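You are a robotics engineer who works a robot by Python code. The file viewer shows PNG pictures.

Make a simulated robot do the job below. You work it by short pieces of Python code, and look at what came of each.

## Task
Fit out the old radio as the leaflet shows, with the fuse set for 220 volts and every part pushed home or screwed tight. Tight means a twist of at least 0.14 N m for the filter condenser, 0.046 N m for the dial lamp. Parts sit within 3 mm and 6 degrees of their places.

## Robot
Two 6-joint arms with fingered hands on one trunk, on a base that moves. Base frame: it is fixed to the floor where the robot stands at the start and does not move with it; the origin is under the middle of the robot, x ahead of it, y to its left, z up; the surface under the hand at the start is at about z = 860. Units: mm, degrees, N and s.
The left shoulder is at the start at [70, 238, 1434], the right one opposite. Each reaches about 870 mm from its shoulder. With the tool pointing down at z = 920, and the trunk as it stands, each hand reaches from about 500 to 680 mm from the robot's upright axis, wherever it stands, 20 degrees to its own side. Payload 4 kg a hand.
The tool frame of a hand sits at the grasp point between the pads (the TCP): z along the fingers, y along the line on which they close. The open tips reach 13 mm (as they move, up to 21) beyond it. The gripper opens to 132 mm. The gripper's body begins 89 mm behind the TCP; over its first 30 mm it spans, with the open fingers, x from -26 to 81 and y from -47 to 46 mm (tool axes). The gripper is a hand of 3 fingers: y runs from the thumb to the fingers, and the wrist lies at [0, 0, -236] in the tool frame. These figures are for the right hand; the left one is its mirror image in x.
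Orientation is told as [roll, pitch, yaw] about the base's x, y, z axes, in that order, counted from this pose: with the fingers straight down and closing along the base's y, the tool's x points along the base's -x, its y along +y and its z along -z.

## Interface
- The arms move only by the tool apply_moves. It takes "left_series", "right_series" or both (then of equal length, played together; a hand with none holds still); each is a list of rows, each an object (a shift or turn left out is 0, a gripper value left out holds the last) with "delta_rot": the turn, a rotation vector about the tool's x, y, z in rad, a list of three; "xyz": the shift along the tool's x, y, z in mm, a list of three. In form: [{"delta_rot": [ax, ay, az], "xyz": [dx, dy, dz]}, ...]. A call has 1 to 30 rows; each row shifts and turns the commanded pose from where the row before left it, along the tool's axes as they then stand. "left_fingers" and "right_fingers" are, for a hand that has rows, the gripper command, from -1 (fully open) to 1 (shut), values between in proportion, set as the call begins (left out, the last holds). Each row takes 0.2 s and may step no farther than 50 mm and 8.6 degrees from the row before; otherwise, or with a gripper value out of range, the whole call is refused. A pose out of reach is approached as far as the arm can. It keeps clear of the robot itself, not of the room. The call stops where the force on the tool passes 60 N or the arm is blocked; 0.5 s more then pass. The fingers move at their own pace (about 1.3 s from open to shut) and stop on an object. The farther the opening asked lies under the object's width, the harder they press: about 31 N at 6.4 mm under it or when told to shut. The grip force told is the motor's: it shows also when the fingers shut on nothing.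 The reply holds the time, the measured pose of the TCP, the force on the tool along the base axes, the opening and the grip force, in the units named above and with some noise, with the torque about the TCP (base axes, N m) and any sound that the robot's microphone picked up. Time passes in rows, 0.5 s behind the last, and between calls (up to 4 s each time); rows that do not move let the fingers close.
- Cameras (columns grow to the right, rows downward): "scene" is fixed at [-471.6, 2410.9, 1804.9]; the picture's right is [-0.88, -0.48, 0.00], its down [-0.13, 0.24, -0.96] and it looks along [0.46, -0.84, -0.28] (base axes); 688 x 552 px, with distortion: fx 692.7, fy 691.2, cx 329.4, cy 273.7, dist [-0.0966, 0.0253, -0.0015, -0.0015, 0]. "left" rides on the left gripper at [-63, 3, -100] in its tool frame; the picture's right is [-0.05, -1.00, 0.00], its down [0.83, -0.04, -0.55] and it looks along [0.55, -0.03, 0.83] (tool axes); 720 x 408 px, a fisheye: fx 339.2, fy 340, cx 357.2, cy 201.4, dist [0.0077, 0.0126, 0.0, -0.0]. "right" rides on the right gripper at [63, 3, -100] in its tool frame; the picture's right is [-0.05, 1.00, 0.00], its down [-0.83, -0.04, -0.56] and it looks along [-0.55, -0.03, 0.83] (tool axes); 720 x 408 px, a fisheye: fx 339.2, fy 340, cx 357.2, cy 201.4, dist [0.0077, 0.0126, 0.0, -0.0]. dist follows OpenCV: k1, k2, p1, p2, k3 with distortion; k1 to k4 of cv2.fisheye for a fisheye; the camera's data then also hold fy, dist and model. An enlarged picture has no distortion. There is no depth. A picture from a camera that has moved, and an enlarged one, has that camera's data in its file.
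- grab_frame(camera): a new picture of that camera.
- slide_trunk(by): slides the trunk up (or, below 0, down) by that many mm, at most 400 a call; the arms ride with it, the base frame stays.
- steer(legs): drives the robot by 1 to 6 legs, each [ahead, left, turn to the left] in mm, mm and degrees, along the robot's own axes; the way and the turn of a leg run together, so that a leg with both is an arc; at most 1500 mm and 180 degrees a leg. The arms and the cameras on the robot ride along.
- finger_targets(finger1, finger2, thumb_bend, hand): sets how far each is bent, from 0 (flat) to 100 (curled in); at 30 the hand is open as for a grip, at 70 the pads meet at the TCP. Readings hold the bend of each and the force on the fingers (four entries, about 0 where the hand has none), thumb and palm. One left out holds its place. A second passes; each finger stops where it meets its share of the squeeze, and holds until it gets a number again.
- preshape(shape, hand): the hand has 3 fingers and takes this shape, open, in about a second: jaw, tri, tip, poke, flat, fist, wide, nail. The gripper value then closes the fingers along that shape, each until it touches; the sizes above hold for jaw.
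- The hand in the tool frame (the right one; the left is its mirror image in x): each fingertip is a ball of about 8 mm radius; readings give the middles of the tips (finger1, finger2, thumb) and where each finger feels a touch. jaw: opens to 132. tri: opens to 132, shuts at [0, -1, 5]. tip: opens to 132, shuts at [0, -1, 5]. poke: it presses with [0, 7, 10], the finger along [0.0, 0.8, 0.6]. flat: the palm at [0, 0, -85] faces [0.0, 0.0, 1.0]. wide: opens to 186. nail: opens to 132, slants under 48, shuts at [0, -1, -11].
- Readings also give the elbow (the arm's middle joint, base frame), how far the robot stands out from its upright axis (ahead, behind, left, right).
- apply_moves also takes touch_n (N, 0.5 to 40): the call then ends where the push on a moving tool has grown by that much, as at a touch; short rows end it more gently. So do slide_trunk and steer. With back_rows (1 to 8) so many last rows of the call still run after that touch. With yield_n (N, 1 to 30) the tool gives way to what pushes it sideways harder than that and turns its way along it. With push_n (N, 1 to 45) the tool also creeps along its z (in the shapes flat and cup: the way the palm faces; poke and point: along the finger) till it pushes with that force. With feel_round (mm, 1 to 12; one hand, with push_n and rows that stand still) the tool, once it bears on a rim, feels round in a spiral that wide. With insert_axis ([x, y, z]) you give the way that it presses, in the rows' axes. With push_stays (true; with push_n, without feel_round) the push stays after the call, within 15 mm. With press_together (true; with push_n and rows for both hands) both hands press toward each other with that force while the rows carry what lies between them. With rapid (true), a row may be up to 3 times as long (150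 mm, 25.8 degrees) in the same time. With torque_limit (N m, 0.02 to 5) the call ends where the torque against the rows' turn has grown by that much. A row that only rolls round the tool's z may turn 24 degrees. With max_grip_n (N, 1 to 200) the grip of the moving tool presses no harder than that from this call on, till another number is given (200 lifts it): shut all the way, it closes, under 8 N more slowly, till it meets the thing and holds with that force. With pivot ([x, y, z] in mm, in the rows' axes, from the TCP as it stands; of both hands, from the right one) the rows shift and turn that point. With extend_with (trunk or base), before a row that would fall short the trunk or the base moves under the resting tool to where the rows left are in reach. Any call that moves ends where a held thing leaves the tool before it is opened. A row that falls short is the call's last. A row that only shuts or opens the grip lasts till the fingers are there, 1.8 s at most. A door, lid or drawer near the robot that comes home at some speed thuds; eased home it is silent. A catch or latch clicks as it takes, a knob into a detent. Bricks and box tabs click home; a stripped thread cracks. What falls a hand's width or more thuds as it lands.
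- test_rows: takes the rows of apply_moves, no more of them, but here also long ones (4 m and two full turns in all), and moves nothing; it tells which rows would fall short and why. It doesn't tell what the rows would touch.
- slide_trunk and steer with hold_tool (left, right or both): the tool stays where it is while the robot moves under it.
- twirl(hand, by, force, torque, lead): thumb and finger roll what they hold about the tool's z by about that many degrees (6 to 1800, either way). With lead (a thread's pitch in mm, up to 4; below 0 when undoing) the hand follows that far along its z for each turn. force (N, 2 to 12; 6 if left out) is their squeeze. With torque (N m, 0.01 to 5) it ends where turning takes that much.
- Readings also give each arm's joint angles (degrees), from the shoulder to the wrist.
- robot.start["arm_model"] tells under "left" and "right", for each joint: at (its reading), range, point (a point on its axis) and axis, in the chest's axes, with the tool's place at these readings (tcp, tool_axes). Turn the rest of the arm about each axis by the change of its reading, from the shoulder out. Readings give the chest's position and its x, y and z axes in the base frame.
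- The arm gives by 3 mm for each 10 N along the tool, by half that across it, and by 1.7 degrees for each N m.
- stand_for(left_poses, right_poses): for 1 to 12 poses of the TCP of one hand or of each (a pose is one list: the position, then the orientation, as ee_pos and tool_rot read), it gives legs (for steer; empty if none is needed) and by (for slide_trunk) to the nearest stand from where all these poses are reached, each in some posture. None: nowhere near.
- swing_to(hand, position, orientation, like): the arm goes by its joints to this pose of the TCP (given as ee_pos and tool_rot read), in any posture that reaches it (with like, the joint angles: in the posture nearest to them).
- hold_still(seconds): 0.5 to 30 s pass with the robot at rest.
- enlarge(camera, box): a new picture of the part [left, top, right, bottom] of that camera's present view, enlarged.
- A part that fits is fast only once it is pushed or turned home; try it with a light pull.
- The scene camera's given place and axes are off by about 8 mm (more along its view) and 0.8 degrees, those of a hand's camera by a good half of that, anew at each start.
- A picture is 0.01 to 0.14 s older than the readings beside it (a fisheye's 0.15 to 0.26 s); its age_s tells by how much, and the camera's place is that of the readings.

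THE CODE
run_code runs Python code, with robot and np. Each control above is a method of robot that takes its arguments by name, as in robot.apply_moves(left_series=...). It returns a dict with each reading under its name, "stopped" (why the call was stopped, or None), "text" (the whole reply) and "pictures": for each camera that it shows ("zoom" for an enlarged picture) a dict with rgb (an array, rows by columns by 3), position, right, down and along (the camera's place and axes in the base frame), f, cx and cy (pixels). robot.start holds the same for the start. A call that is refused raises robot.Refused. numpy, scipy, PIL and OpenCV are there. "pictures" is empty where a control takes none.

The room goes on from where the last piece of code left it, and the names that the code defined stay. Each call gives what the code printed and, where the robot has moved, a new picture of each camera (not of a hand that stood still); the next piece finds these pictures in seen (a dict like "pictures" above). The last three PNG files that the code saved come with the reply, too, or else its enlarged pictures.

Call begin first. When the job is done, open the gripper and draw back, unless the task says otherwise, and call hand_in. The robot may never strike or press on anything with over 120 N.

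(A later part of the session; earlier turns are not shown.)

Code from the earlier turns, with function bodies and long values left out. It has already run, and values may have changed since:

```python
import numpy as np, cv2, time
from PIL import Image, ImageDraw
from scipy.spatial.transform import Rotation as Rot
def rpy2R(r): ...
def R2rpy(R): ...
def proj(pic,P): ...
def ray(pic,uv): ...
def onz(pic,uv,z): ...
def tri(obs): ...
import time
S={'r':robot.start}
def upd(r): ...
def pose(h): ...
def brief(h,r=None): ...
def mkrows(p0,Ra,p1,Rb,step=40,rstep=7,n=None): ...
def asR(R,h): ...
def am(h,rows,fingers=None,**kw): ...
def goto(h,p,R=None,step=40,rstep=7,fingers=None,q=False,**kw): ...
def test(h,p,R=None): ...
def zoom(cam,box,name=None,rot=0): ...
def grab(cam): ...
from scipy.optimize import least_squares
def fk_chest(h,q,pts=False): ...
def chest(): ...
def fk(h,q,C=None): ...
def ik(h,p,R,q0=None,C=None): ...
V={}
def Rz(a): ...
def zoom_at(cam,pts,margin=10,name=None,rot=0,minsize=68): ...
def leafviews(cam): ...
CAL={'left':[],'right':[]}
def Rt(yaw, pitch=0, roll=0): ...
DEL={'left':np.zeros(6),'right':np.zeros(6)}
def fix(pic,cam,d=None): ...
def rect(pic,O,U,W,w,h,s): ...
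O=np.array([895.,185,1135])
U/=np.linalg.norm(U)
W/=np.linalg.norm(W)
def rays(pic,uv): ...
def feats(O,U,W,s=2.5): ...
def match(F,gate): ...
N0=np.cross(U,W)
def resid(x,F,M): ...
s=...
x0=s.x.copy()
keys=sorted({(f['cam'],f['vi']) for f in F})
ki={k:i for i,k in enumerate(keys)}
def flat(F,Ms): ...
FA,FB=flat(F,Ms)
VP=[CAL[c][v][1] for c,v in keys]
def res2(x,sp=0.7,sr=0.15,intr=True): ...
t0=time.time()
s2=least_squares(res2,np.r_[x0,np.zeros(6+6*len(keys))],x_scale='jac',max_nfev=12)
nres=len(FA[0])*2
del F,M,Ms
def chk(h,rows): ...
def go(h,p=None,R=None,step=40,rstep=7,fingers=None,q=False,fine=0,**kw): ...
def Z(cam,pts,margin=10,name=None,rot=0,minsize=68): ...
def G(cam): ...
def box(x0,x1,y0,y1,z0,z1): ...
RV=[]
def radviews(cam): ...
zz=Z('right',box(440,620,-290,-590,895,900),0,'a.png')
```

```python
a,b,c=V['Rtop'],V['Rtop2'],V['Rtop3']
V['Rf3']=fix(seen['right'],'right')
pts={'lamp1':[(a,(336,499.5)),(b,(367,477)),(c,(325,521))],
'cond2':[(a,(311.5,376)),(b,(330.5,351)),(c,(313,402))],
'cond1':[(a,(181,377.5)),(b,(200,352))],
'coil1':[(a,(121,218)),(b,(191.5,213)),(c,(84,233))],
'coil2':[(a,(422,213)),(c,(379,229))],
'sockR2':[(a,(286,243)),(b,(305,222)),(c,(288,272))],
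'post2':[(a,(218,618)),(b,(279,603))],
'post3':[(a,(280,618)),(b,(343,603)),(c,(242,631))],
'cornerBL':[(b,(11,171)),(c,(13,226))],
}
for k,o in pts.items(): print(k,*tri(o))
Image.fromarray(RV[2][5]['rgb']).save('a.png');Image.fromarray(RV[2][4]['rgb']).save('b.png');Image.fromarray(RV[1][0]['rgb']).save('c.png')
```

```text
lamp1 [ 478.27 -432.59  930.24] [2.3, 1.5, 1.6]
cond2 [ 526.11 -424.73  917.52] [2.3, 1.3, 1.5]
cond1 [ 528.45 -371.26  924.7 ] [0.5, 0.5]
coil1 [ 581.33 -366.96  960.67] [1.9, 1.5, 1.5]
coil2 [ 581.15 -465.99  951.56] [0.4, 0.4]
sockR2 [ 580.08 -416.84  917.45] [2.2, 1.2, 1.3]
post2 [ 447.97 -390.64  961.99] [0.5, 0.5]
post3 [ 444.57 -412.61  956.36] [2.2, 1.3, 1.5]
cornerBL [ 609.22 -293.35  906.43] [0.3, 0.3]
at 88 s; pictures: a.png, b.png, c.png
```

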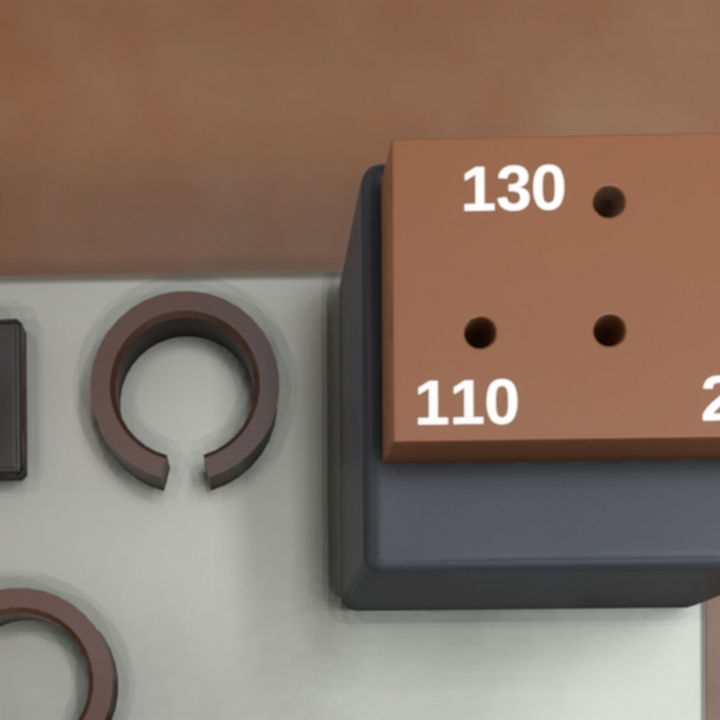

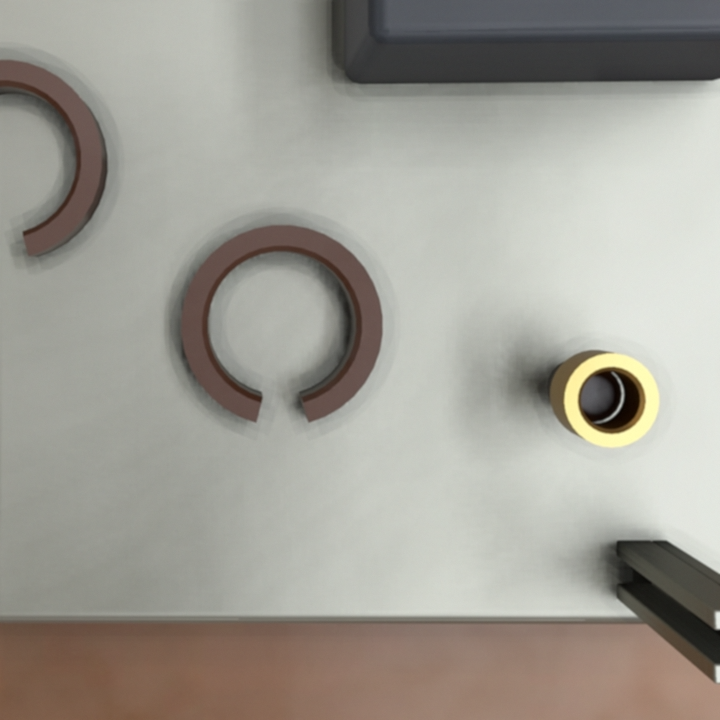

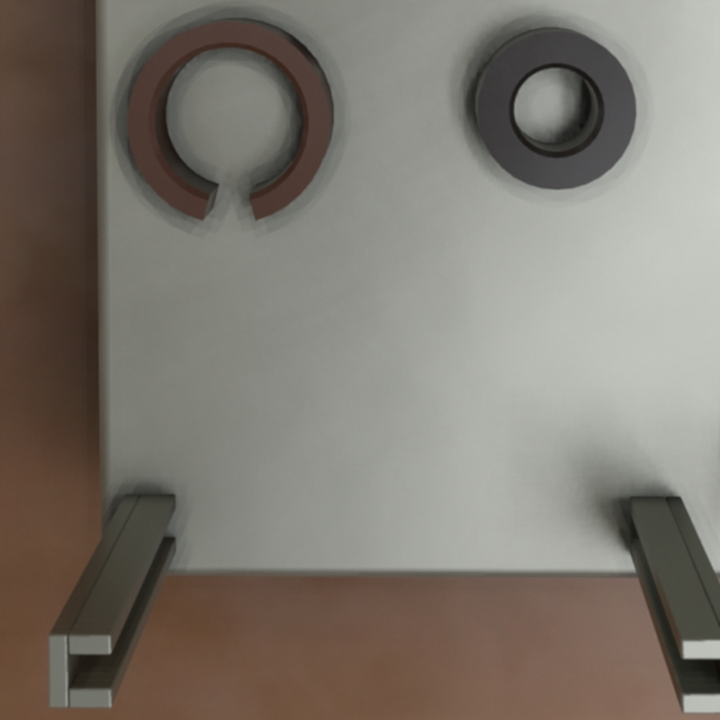

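```python
def blob(p,P,rad=9,col=None):
    uv=proj(p,P)[0];im=p['rgb'].astype(float)
    m=(im[...,0]-im[...,2]>50)&(im[...,1]>150)
    yy,xx=np.mgrid[:m.shape[0],:m.shape[1]];m&=np.hypot(xx-uv[0],yy-uv[1])<40
    return np.array([xx[m].mean(),yy[m].mean()])
L1=[478.3,-432.6,930]
print(onz(c,blob(c,L1),930),c['position'])
def probe():
    z=Z('right',box(440,620,-290,-590,895,900),0);print(onz(z,blob(z,L1),930),z['position'],z['age_s'])
probe()
for p in ([530,-440,1030],[560,-350,1030],[500,-520,1030],[530,-440,1030]):
    go('right',p,Rt(-180,-33),q=True);probe()
    for k in range(3):
        upd(robot.hold_still(seconds=0.5));probe()
    print()
```

```text
code23:6: RuntimeWarning: Mean of empty slice.
  return np.array([xx[m].mean(),yy[m].mean()])
numpy/_core/_methods.py:144: RuntimeWarning: invalid value encountered in scalar divide
  ret = ret.dtype.type(ret / rcount)
[nan nan nan] [ 501.47 -521.25 1149.09]
[ 481.73 -432.87  930.  ] [ 501.47 -521.25 1149.09] 0.183
[ 476.72 -440.07  930.  ] [ 523.9  -441.45 1145.58] 0.188
[ 476.56 -439.11  930.  ] [ 524.99 -441.55 1146.48] 0.166
[ 477.08 -438.43  930.  ] [ 524.79 -441.85 1146.48] 0.178
[ 476.45 -439.42  930.  ] [ 524.79 -441.95 1146.38] 0.19

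[ 478.97 -433.02  930.  ] [ 561.28 -352.55 1149.29] 0.182
[ 478.13 -432.64  930.  ] [ 561.38 -352.35 1149.39] 0.194
[ 478.12 -432.72  930.  ] [ 561.28 -352.45 1149.29] 0.172
[ 478.13 -432.8   930.  ] [ 561.28 -352.55 1149.29] 0.184

[ 477.43 -434.57  930.  ] [ 495.99 -522.75 1148.69] 0.194
[nan nan nan] [ 496.19 -522.25 1148.99] 0.173
[nan nan nan] [ 496.19 -522.25 1148.99] 0.184
[ 481.37 -436.11  930.  ] [ 496.19 -522.35 1148.89] 0.196

[ 476.43 -438.55  930.  ] [ 529.58 -441.15 1146.38] 0.189
[ 475.25 -437.86  930.  ] [ 529.59 -441.15 1146.38] 0.167
[ 475.67 -438.46  930.  ] [ 529.59 -441.15 1146.28] 0.179
[ 475.75 -437.01  930.  ] [ 529.59 -441.25 1146.28] 0.191
at 101 s; pictures: scene, right, 446_zoom.png, 449_zoom.png, 452_zoom.png
```

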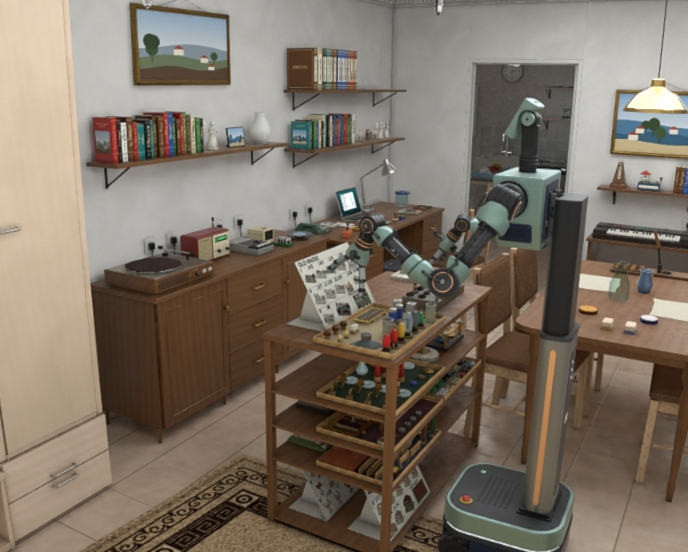

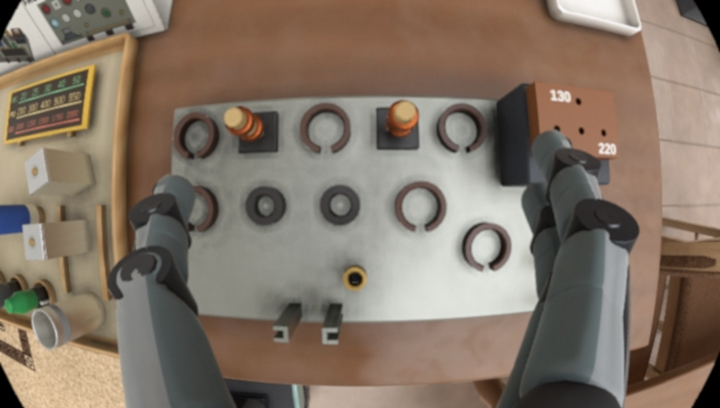

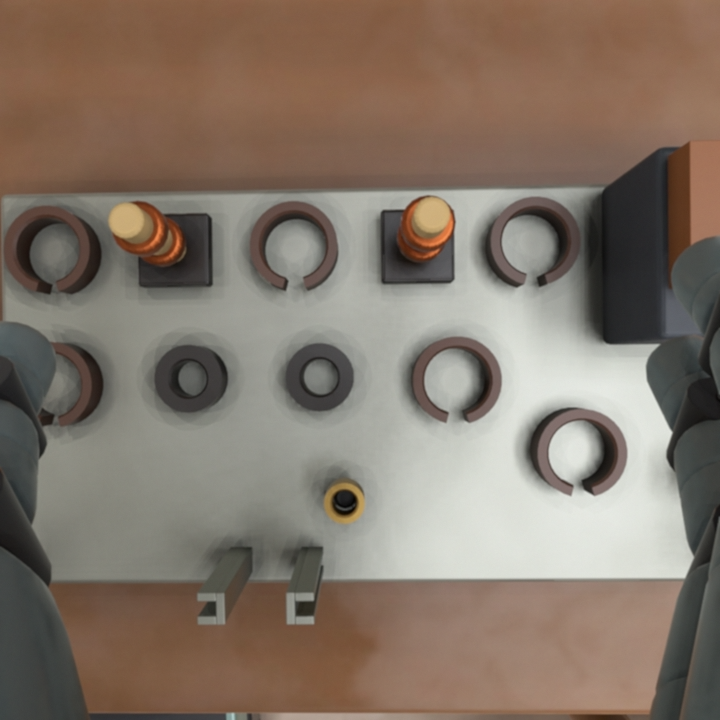

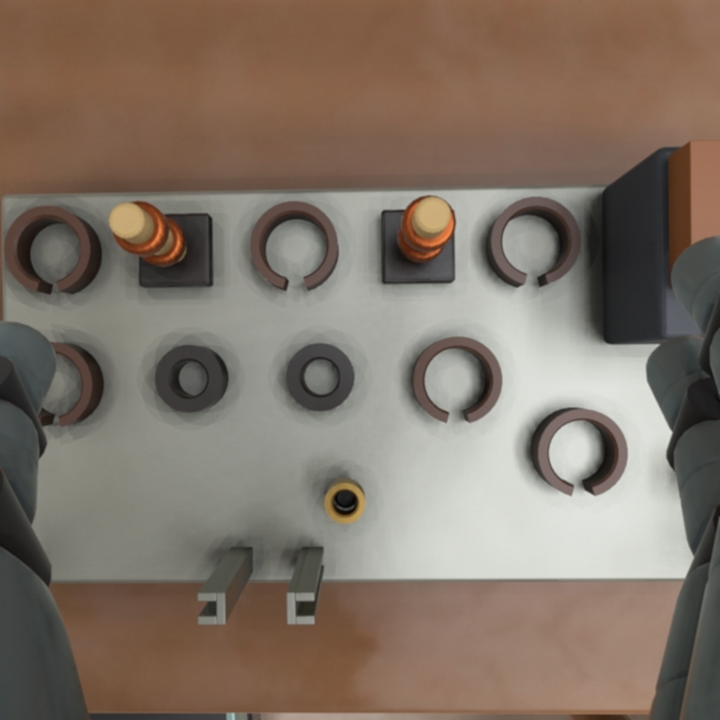

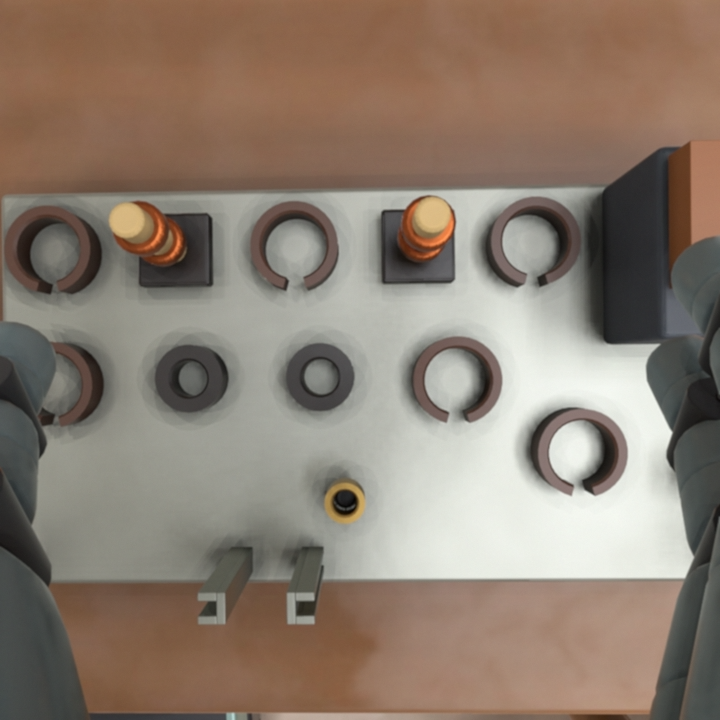

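```python
z=Z('right',box(440,620,-290,-590,895,900),0);V['Rtop4']=z
for zz in (925,930,935):
    print(zz,onz(a,(336,499.5),zz),onz(z,(345,503),zz),onz(b,(367,477),zz),onz(c,(325,521),zz))
for p in (a,z,b,c): print(p['position'],p['along'],p['f'],p['cx'],p['cy'])
```

```text
925 [ 477.97 -430.23  925.  ] [ 476.75 -432.66  925.  ] [ 474.99 -435.54  925.  ] [ 478.06 -432.16  925.  ]
930 [ 479.04 -430.44  930.  ] [ 477.95 -432.85  930.  ] [ 476.85 -433.65  930.  ] [ 478.58 -434.14  930.  ]
935 [ 480.1  -430.65  935.  ] [ 479.14 -433.04  935.  ] [ 478.72 -431.77  935.  ] [ 479.1  -436.13  935.  ]
[ 525.69 -439.55 1148.99] [-0.01  0.02 -1.  ] 571.5 339.9 381.1
[ 529.59 -441.25 1146.28] [-0.01  0.02 -1.  ] 567.8 348.5 370.3
[ 557.38 -352.05 1146.19] [-0.01  0.03 -1.  ] 546.5 134.6 285.8
[ 501.47 -521.25 1149.09] [-0.    0.03 -1.  ] 571.7 531.6 455.1
at 101 s; pictures: 455_zoom.png
```

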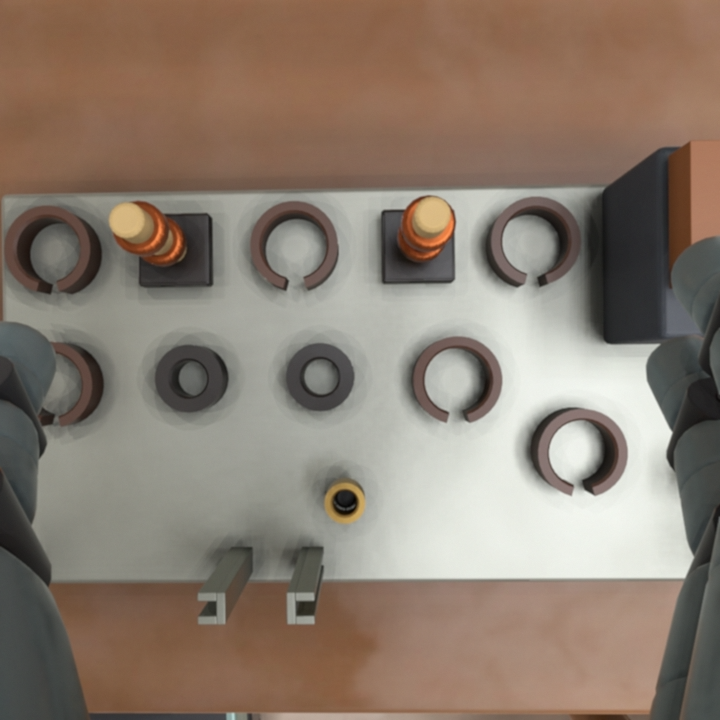

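```python
def settle(t=1.0): return upd(robot.hold_still(seconds=t))
radviews('right');RV[-1].append(V['Rtop4']);RV[0].append(V['Rtop']);RV[1].append(V['Rtop2']);RV[2].append(V['Rtop3'])
ims=[]
for p,R in [([560,-540,1050],Rt(-180,-15)),([560,-390,1040],Rt(-110,-10)),([520,-430,1030],Rt(-50,-12)),([490,-420,1020],Rt(0,-12)),([490,-510,1020],Rt(0,-12)),([530,-500,1040],Rt(55,-12))]:
    go('right',p,R,q=True);settle();o=radviews('right');o.append(Z('right',box(440,620,-290,-590,895,930),0));ims.append(o[-1]['rgb'])
Image.fromarray(np.hstack(ims[:2])).save('a.png');Image.fromarray(np.hstack(ims[2:4])).save('b.png');Image.fromarray(np.hstack(ims[4:6])).save('c.png')
```

```text
at 119 s; pictures: scene, right, a.png, b.png, c.png
```

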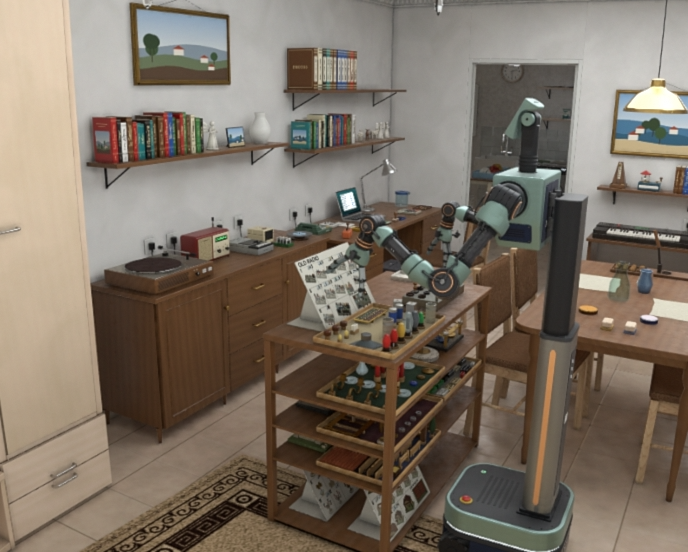

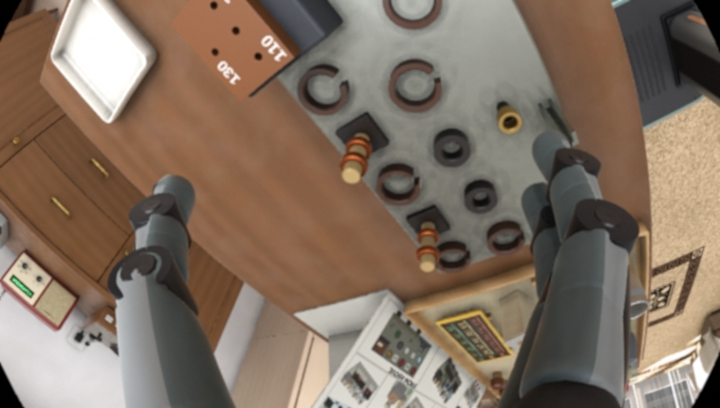

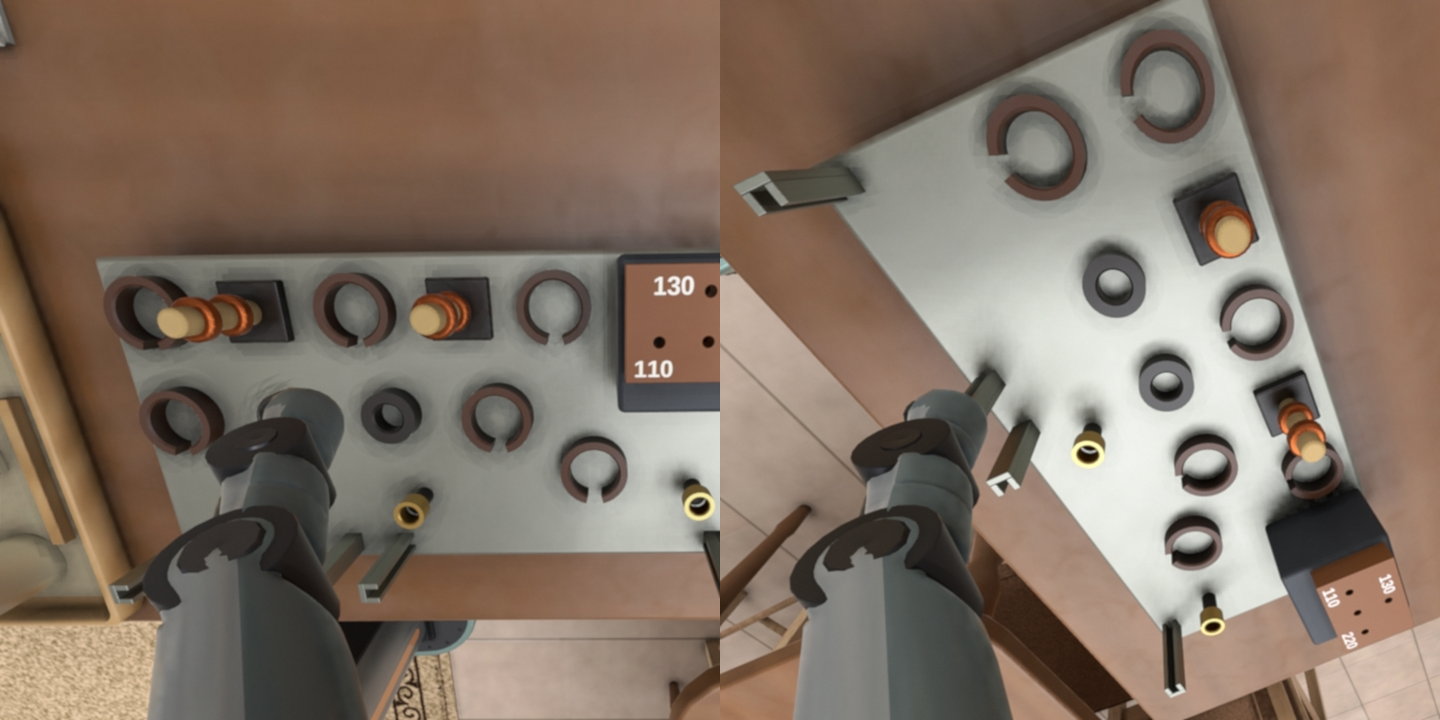

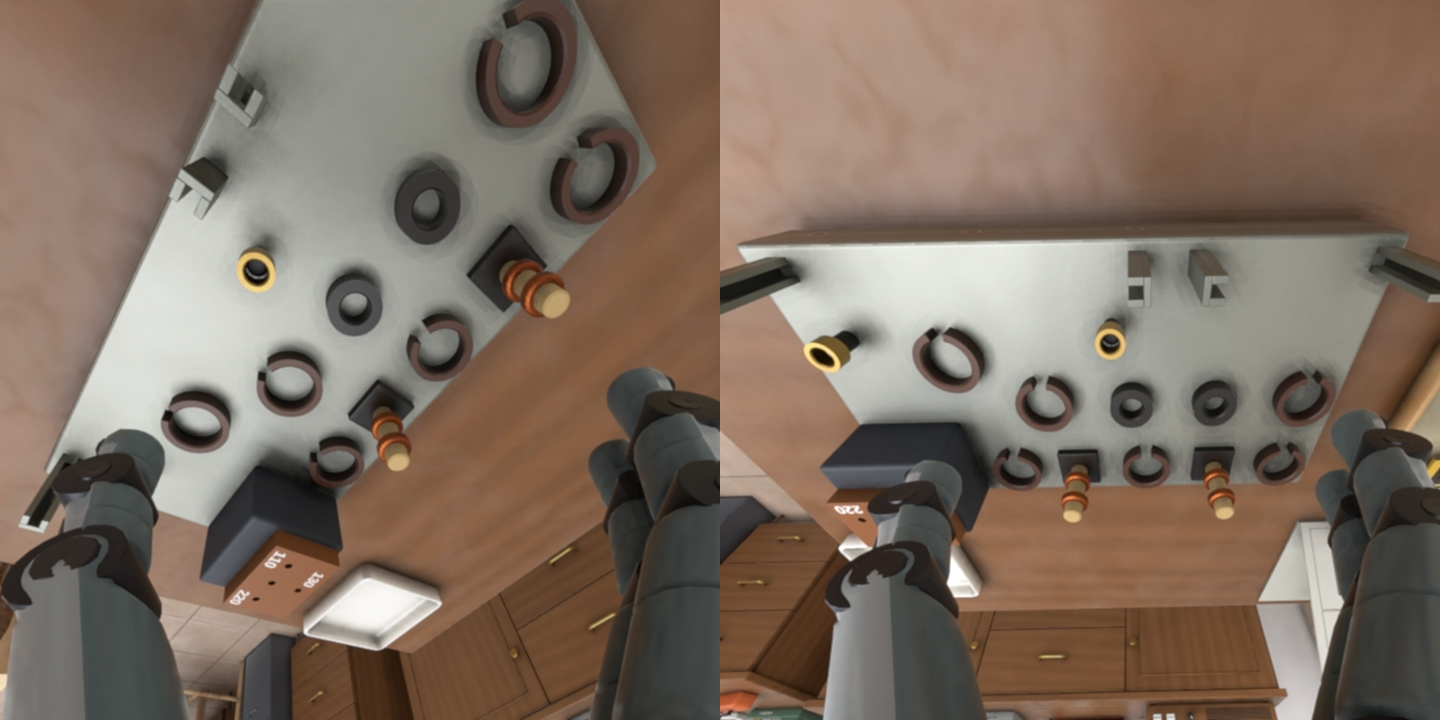

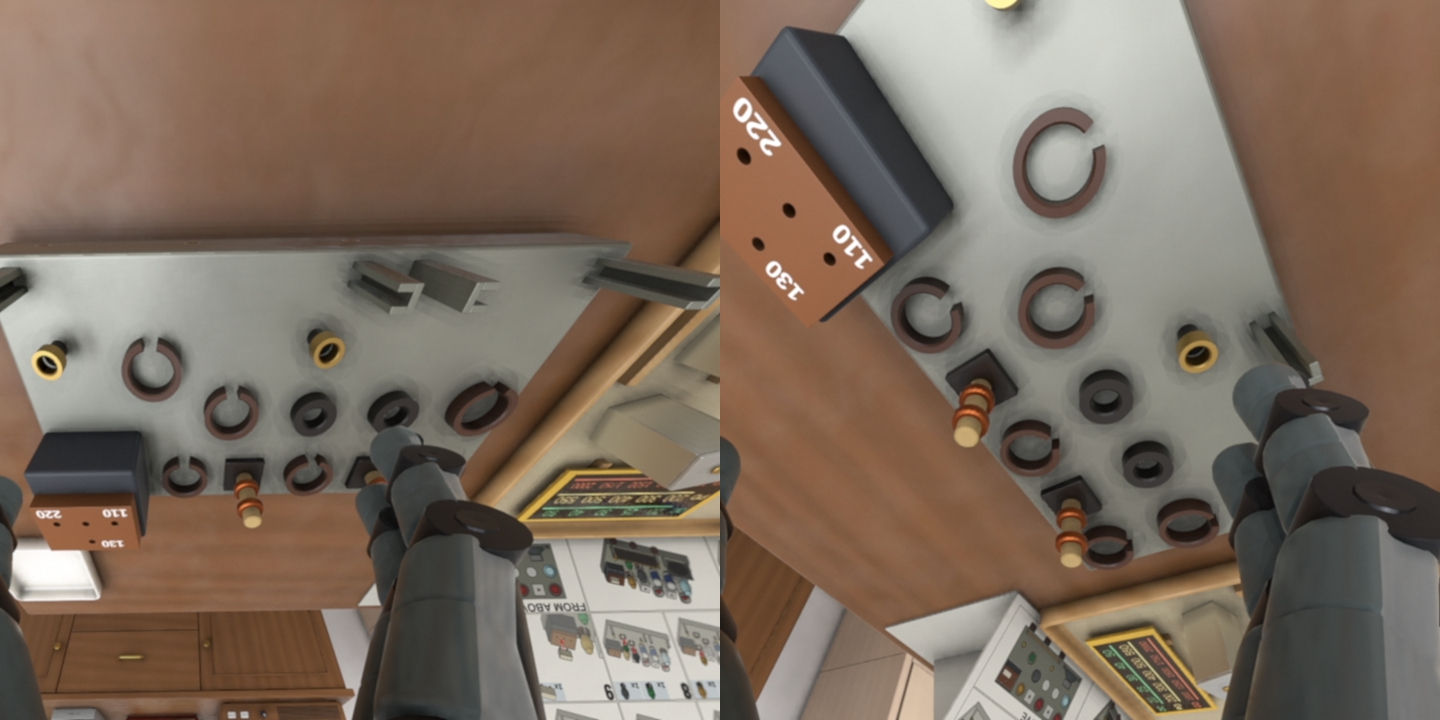

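```python
OBS={0:dict(lamp1=(336,499.5),cond2=(311.5,376),cond1=(181,377.5),coil1=(121,218),coil2=(422,213)),
1:dict(lamp1=(367,477),cond2=(330.5,351),cond1=(200,352),coil1=(191.5,213),BL=(11,171)),
2:dict(lamp1=(325,521),cond2=(313,402),coil1=(84,233),coil2=(379,229),BL=(13,226),h110=(660.5,243),lamp2=(709,510)),
3:dict(lamp1=(345,503),cond2=(319.5,377.5),cond1=(188,379),coil1=(127,220),coil2=(432,214),BL=(2,196)),
4:dict(coil1=(173,321),coil2=(426,319),lamp1=(410,511),lamp2=(699,503),h110=(659,342),hC=(708,342),h130=(711,291),cond2=(388,415),BL=(97,258)),
5:dict(coil1=(513,235),coil2=(591,447),lamp1=(368,452),lamp2=(492,626),h110=(629,592),hC=(638,612),h220=(645,632),h130=(668,600),cond1=(393,287),cond2=(446,386)),
6:dict(coil1=(552,302),coil2=(398,458),lamp1=(256,272),h110=(288,566),hC=(271,583),h220=(255,599),h130=(299,590),cond1=(426,208),cond2=(353,308),BL=(656,165),FR=(45,470)),
7:dict(coil1=(504,509),coil2=(353,512),lamp1=(390,343),lamp2=(106,355),h220=(141,520),cond1=(496,405),cond2=(411,407),FL=(687,233),FR=(18,245)),
8:dict(coil2=(252,520),lamp1=(328,351),lamp2=(48,363),h220=(57,524),hC=(86,524),h110=(115,523),h130=(92,542),FL=(629,243),cond2=(315,417),cond1=(396,413)),
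9:dict(coil1=(351,556),coil2=(247,432),lamp1=(477,354),h220=(23,156),hC=(69,210),h110=(109,259),h130=(38,244),cond2=(386,399),cond1=(429,466))}
names=sorted({k for o in OBS.values() for k in o})
X0=np.array([tri([(RV[v][-1],o[n]) for v,o in OBS.items() if n in o])[0] for n in names])
def rb(x):
    X=x[:3*len(names)].reshape(-1,3);E=x[3*len(names):].reshape(-1,6);out=[]
    for v,o in OBS.items():
        p=fix(RV[v][-1],None,E[v]);idx=[names.index(n) for n in o]
        out.append((proj(p,X[idx])-np.array(list(o.values()))).ravel())
    return np.r_[np.concatenate(out),(E[:,:3]/1.0).ravel(),(E[:,3:]/0.15).ravel()]
sb=least_squares(rb,np.r_[X0.ravel(),np.zeros(60)])
XB=dict(zip(names,sb.x[:3*len(names)].reshape(-1,3)));EB=sb.x[3*len(names):].reshape(-1,6)
for n in names: print(n,XB[n])
print(EB,np.std(sb.fun[:-60]))
for v in range(10):
    print(v,onz(RV[v][-1],OBS[v]['lamp1'],XB['lamp1'][2])-XB['lamp1'])
```

```text
BL [ 610.72 -290.26  902.01]
FL [ 444.42 -282.17  898.99]
FR [ 431.27 -609.71  902.9 ]
coil1 [ 582.18 -365.97  956.34]
coil2 [ 578.53 -467.57  955.49]
cond1 [ 527.61 -370.72  912.9 ]
cond2 [ 525.92 -424.93  913.62]
h110 [ 565.67 -559.89  965.54]
h130 [ 583.86 -579.43  965.66]
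h220 [ 564.01 -597.66  965.97]
hC [ 564.89 -578.75  965.6 ]
lamp1 [ 477.92 -433.04  928.1 ]
lamp2 [ 476.08 -582.35  928.28]
[[ 1.84  0.69  0.53 -0.06  0.18 -0.08]
 [-1.21 -1.14  0.09  0.03 -0.11 -0.12]
 [-0.12  0.6   0.64 -0.07  0.04  0.05]
 [ 0.18  0.28  1.38  0.01  0.02 -0.05]
 [ 0.14 -0.51  0.23 -0.09  0.   -0.  ]
 [-0.24  0.54 -0.26  0.03  0.06  0.06]
 [ 0.71  0.67 -1.11 -0.1  -0.08  0.01]
 [-0.09  0.43 -0.59 -0.03  0.01 -0.02]
 [ 0.2   0.01  0.52 -0.01 -0.02  0.  ]
 [ 0.11  0.81 -0.45 -0.17 -0.06  0.09]] 0.6070564058035027
0 [0.71 2.68 0.  ]
1 [-1.77 -1.33  0.  ]
2 [ 0.46 -0.35  0.  ]
3 [-0.43  0.27  0.  ]
4 [0.6  0.06 0.  ]
5 [0.24 0.54 0.  ]
6 [-0.05  0.32  0.  ]
7 [0.16 0.06 0.  ]
8 [-0.18 -0.06  0.  ]
9 [-0.47 -1.13  0.  ]
at 119 s; pictures: none, as the robot has not moved
```

```python
from scipy.ndimage import map_coordinates, gaussian_filter
def circ(c,r,z,a0=0,a1=360,n=48):
    a=np.radians(np.linspace(a0,a1,n));return np.c_[c[0]+r*np.cos(a),c[1]+r*np.sin(a),np.full(n,z)]
def gray(p):
    if 'g' not in p: p['g']=gaussian_filter(p['rgb'].astype(np.float32).mean(2),0.8)
    return p['g']
def snap(p,P,Pout,w,pol=1,thr=6):
    # P: 3D points, Pout: same points moved 1 mm outward; returns uv of found edge, normal, ok
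    uv=proj(p,P);t=np.gradient(uv,axis=0);n=np.c_[t[:,1],-t[:,0]];n/=np.linalg.norm(n,axis=1)[:,None]+1e-9
    sg=np.sign(((proj(p,Pout)-uv)*n).sum(1));n*=sg[:,None]
    dist=(P-p['position'])@p['along'];sc=p['f']/np.maximum(dist.mean(),20)
    ss=np.arange(-w*sc,w*sc+.01,0.5);g=gray(p)
    pts=uv[:,None]+n[:,None]*ss[None,:,None]
    I=map_coordinates(g,[pts[...,1],pts[...,0]],order=1,mode='nearest');d=np.gradient(I,axis=1)*2
    d=d*pol if pol else np.abs(d)
    k=d.argmax(1);ok=(d.max(1)>thr)&(k>0)&(k<len(ss)-1)&(dist>20)
    ok&=(uv>4).all(1)&(uv[:,0]<g.shape[1]-4)&(uv[:,1]<g.shape[0]-4)
    k=np.clip(k,1,len(ss)-2);i=np.arange(len(k));a,b,c=d[i,k-1],d[i,k],d[i,k+1]
    off=ss[k]+0.5*np.clip(0.5*(a-c)/(a-2*b+c-1e-9),-1,1)
    return uv+n*off[:,None],n,ok,sc
def draw(p,curves,name=None,col=(0,255,0),im=None):
    im=p['rgb'].copy() if im is None else im
    for C in curves:
        C=np.atleast_2d(C)
        if ((C-p['position'])@p['along']).min()<5: continue
        uv=proj(p,C)
        if np.abs(uv).max()>1e4: continue
        if len(uv)==1: cv2.drawMarker(im,tuple(int(round(v)) for v in uv[0]),col,cv2.MARKER_CROSS,12,1)
        else: cv2.polylines(im,[(uv*16).astype(np.int32)],False,col,1,cv2.LINE_AA,4)
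    if name: Image.fromarray(im).save(name)
    return im
p3=fix(RV[3][-1],None,EB[3])
SOCK={k:onz(p3,uv,913)[:2] for k,uv in dict(red1=(48,248),red2=(294,243),amber=(536,240),grey=(457,379),green=(582,454),blue=(52,385)).items()}
SOCK['cond1']=XB['cond1'][:2];SOCK['cond2']=XB['cond2'][:2]
sk=list(SOCK)
def unpack(x):
    return dict(zip(sk,x[:16].reshape(-1,2))),x[16:21],x[21:].reshape(-1,6)
def ringpts(c,r,zt,zb,az,far):
    return circ(c,r,zt,az+180-80,az+180+80,24) if far else circ(c,r,zb,az-80,az+80,24)
x=np.r_[np.array([SOCK[k] for k in sk]).ravel(),17.3,13.5,913,913,901,EB.ravel()]
for it,w in enumerate((2.5,1.2,0.8)):
    C,(r1,r2,z1,z2,z0),E=unpack(x);meas=[]
    for v in range(10):
        for pi,p0 in enumerate(RV[v][:6]):
            if p0 is None: continue
            gray(p0);p=fix(p0,None,E[v])
            for k in sk:
                d=p['position'][:2]-C[k];az=np.degrees(np.arctan2(d[1],d[0]));r,zt=(r2,z2) if k[0]=='c' else (r1,z1)
                for far in (0,1):
                    uv,n,ok,sc=snap(p,ringpts(C[k],r,zt,z0,az,far),ringpts(C[k],r+1,zt,z0,az,far),w,1,10)
                    if ok.sum()>10: meas.append((v,pi,k,az,far,uv,n,ok,sc))
    def rs(x):
        C,(r1,r2,z1,z2,z0),E=unpack(x);out=[];cache={}
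        for v,pi,k,az,far,uv,n,ok,sc in meas:
            if (v,pi) not in cache: cache[v,pi]=fix(RV[v][pi],None,E[v])
            r,zt=(r2,z2) if k[0]=='c' else (r1,z1)
            out.append((((proj(cache[v,pi],ringpts(C[k],r,zt,z0,az,far))-uv)*n).sum(1)/sc)[ok])
        sg=np.array([2.5,2.5,2.5]+[0.6]*7)[:,None]
        return np.r_[np.concatenate(out)/0.3,(E[:,:3]/sg).ravel(),(E[:,3:]/(sg*0.17)).ravel()]
    def loss(z):
        rho=np.array([np.log1p(z),1/(1+z),-1/(1+z)**2]);rho[0,-60:]=z[-60:];rho[1,-60:]=1;rho[2,-60:]=0;return rho
    s=least_squares(rs,x,loss=loss,x_scale='jac',max_nfev=12);x=s.x
    print(it,len(meas),np.median(np.abs(s.fun[:-60]))*.3,x[16:21])
C,par,E=unpack(x);print(C);print(E)
p=fix(RV[7][-1],None,E[7]);draw(p,[circ(C[k],par[1] if k[0]=='c' else par[0],z) for k in sk for z in (par[4],par[3] if k[0]=='c' else par[2])],'a.png')
```

```text
0 251 0.04566438252294751 [ 17.85  13.85 915.06 915.05 904.22]
1 249 0.030470820292383887 [ 17.91  13.92 914.9  914.9  904.12]
2 250 0.029883494845493033 [ 17.91  13.92 914.9  914.9  904.12]
{'red1': array([ 584.28, -315.22]), 'red2': array([ 580.41, -416.87]), 'amber': array([ 576.67, -514.59]), 'grey': array([ 522.06, -480.53]), 'green': array([ 490.22, -529.26]), 'blue': array([ 528.45, -313.06]), 'cond1': array([ 528.23, -370.92]), 'cond2': array([ 526.18, -424.76])}
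[[ 2.39  0.49  0.55 -0.02  0.03 -0.05]
 [-1.97 -1.41  0.23  0.05  0.05 -0.07]
 [ 0.29  0.76  0.46 -0.02 -0.12  0.15]
 [ 0.45  0.08  0.51 -0.01 -0.07 -0.01]
 [ 0.15 -0.52  0.06  0.06 -0.01  0.05]
 [-0.17  0.04  0.19 -0.02  0.02 -0.04]
 [ 0.06  0.68 -0.72 -0.03  0.03 -0.  ]
 [ 0.07 -0.08 -0.12  0.   -0.02 -0.03]
 [ 0.48 -0.5   0.17 -0.03 -0.01 -0.02]
 [-0.09  0.52 -0.11 -0.05  0.    0.04]]
at 119 s; pictures: a.png
```

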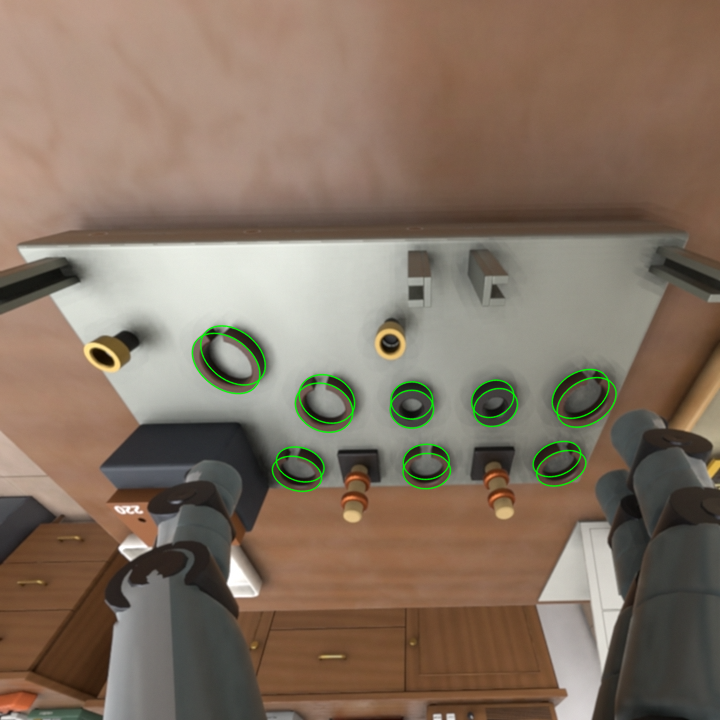

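```python
RVF=[[fix(p,None,E[v]) if p is not None else None for p in RV[v]] for v in range(10)]
CY=-2.186;CR=Rz(CY);CO=np.r_[C['red1'],904.1]
def c2w(p): return np.array(p,float)@CR.T+CO
def w2c(p): return (np.array(p,float)-CO)@CR
for k in C: print(k,w2c(np.r_[C[k],915]))
for n in names:
    X,e=tri([(RVF[v][-1],o[n]) for v,o in OBS.items() if n in o]);print(n,w2c(X),e)
def plan(p,u0,u1,v0,v1,z,s=8,grid=5,frame=None):
    # top view in the chassis frame: u up, v to the left
    f=frame or c2w
    O=f([u1,v1,z]);U=f([u1,v1-1,z])-O;W=f([u1-1,v1,z])-O
    im,m=rect(p,O,U,W,v1-v0,u1-u0,s);im=im.copy()
    if grid:
        ov=im.copy()
        for u in range(int(np.ceil(u0/grid)*grid),int(u1)+1,grid):
            y=int(round((u1-u)*s));cv2.line(ov,(0,y),(im.shape[1],y),(0,255,255),1)
            if u%(2*grid)==0: cv2.putText(im,str(u),(0,y),0,0.4,(255,255,0),1);cv2.putText(ov,str(u),(0,y),0,0.4,(255,255,0),1)
        for v in range(int(np.ceil(v0/grid)*grid),int(v1)+1,grid):
            xx=int(round((v1-v)*s));cv2.line(ov,(xx,0),(xx,im.shape[0]),(0,255,255),1)
            if v%(2*grid)==0: cv2.putText(im,str(v),(xx,10),0,0.4,(255,255,0),1);cv2.putText(ov,str(v),(xx,10),0,0.4,(255,255,0),1)
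        im=cv2.addWeighted(im,.7,ov,.3,0)
    return im
Image.fromarray(np.hstack([RVF[3][0]['rgb'],RVF[7][0]['rgb']])).save('a.png')
Image.fromarray(np.hstack([RVF[3][2]['rgb'],RVF[7][2]['rgb']])).save('b.png')
Image.fromarray(np.hstack([RVF[5][4]['rgb'],RVF[8][4]['rgb']])).save('c.png')
```

```text
red1 [ 0.   0.  10.9]
red2 [   0.01 -101.72   10.9 ]
amber [   0.01 -199.51   10.9 ]
grey [ -55.87 -167.57   10.9 ]
green [ -85.82 -217.48   10.9 ]
blue [-55.87   0.03  10.9 ]
cond1 [-53.88 -57.8   10.9 ]
cond2 [ -53.88 -111.68   10.9 ]
BL [26.01 26.27 -2.14] [0.5, 0.6, 0.2, 0.4, 0.3]
FL [-141.64   26.38   -3.83] [0.2, 0.2]
FR [-141.65 -300.99   -2.71] [0.0, 0.0]
coil1 [  0.21 -50.51  51.16] [0.4, 0.4, 1.2, 0.5, 1.1, 0.3, 0.8, 0.9, 0.8]
coil2 [   0.35 -152.47   50.55] [0.3, 0.7, 0.7, 0.5, 0.5, 0.3, 0.7, 0.8, 0.9]
cond1 [-54.55 -57.38   7.83] [0.8, 0.4, 0.7, 0.8, 0.9, 0.7, 1.0, 0.8]
cond2 [ -54.01 -111.73    8.75] [0.2, 0.7, 0.4, 0.4, 1.5, 0.4, 0.7, 0.5, 0.7, 0.7]
h110 [  -9.04 -245.38   60.62] [0.1, 0.2, 0.2, 0.3, 0.4, 0.2]
h130 [  10.06 -264.27   60.75] [0.2, 0.4, 0.5, 0.2, 0.2]
h220 [  -9.31 -283.33   60.97] [0.2, 0.3, 0.3, 0.4, 0.2]
hC [  -9.   -264.34   60.68] [0.1, 0.4, 0.4, 0.3, 0.2]
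lamp1 [-101.78 -121.68   23.35] [0.1, 0.2, 0.2, 0.6, 1.2, 0.1, 0.4, 0.3, 0.4, 0.1]
lamp2 [ -98.01 -271.29   23.43] [0.6, 0.9, 1.2, 0.5, 0.3]
at 119 s; pictures: a.png, b.png, c.png
```

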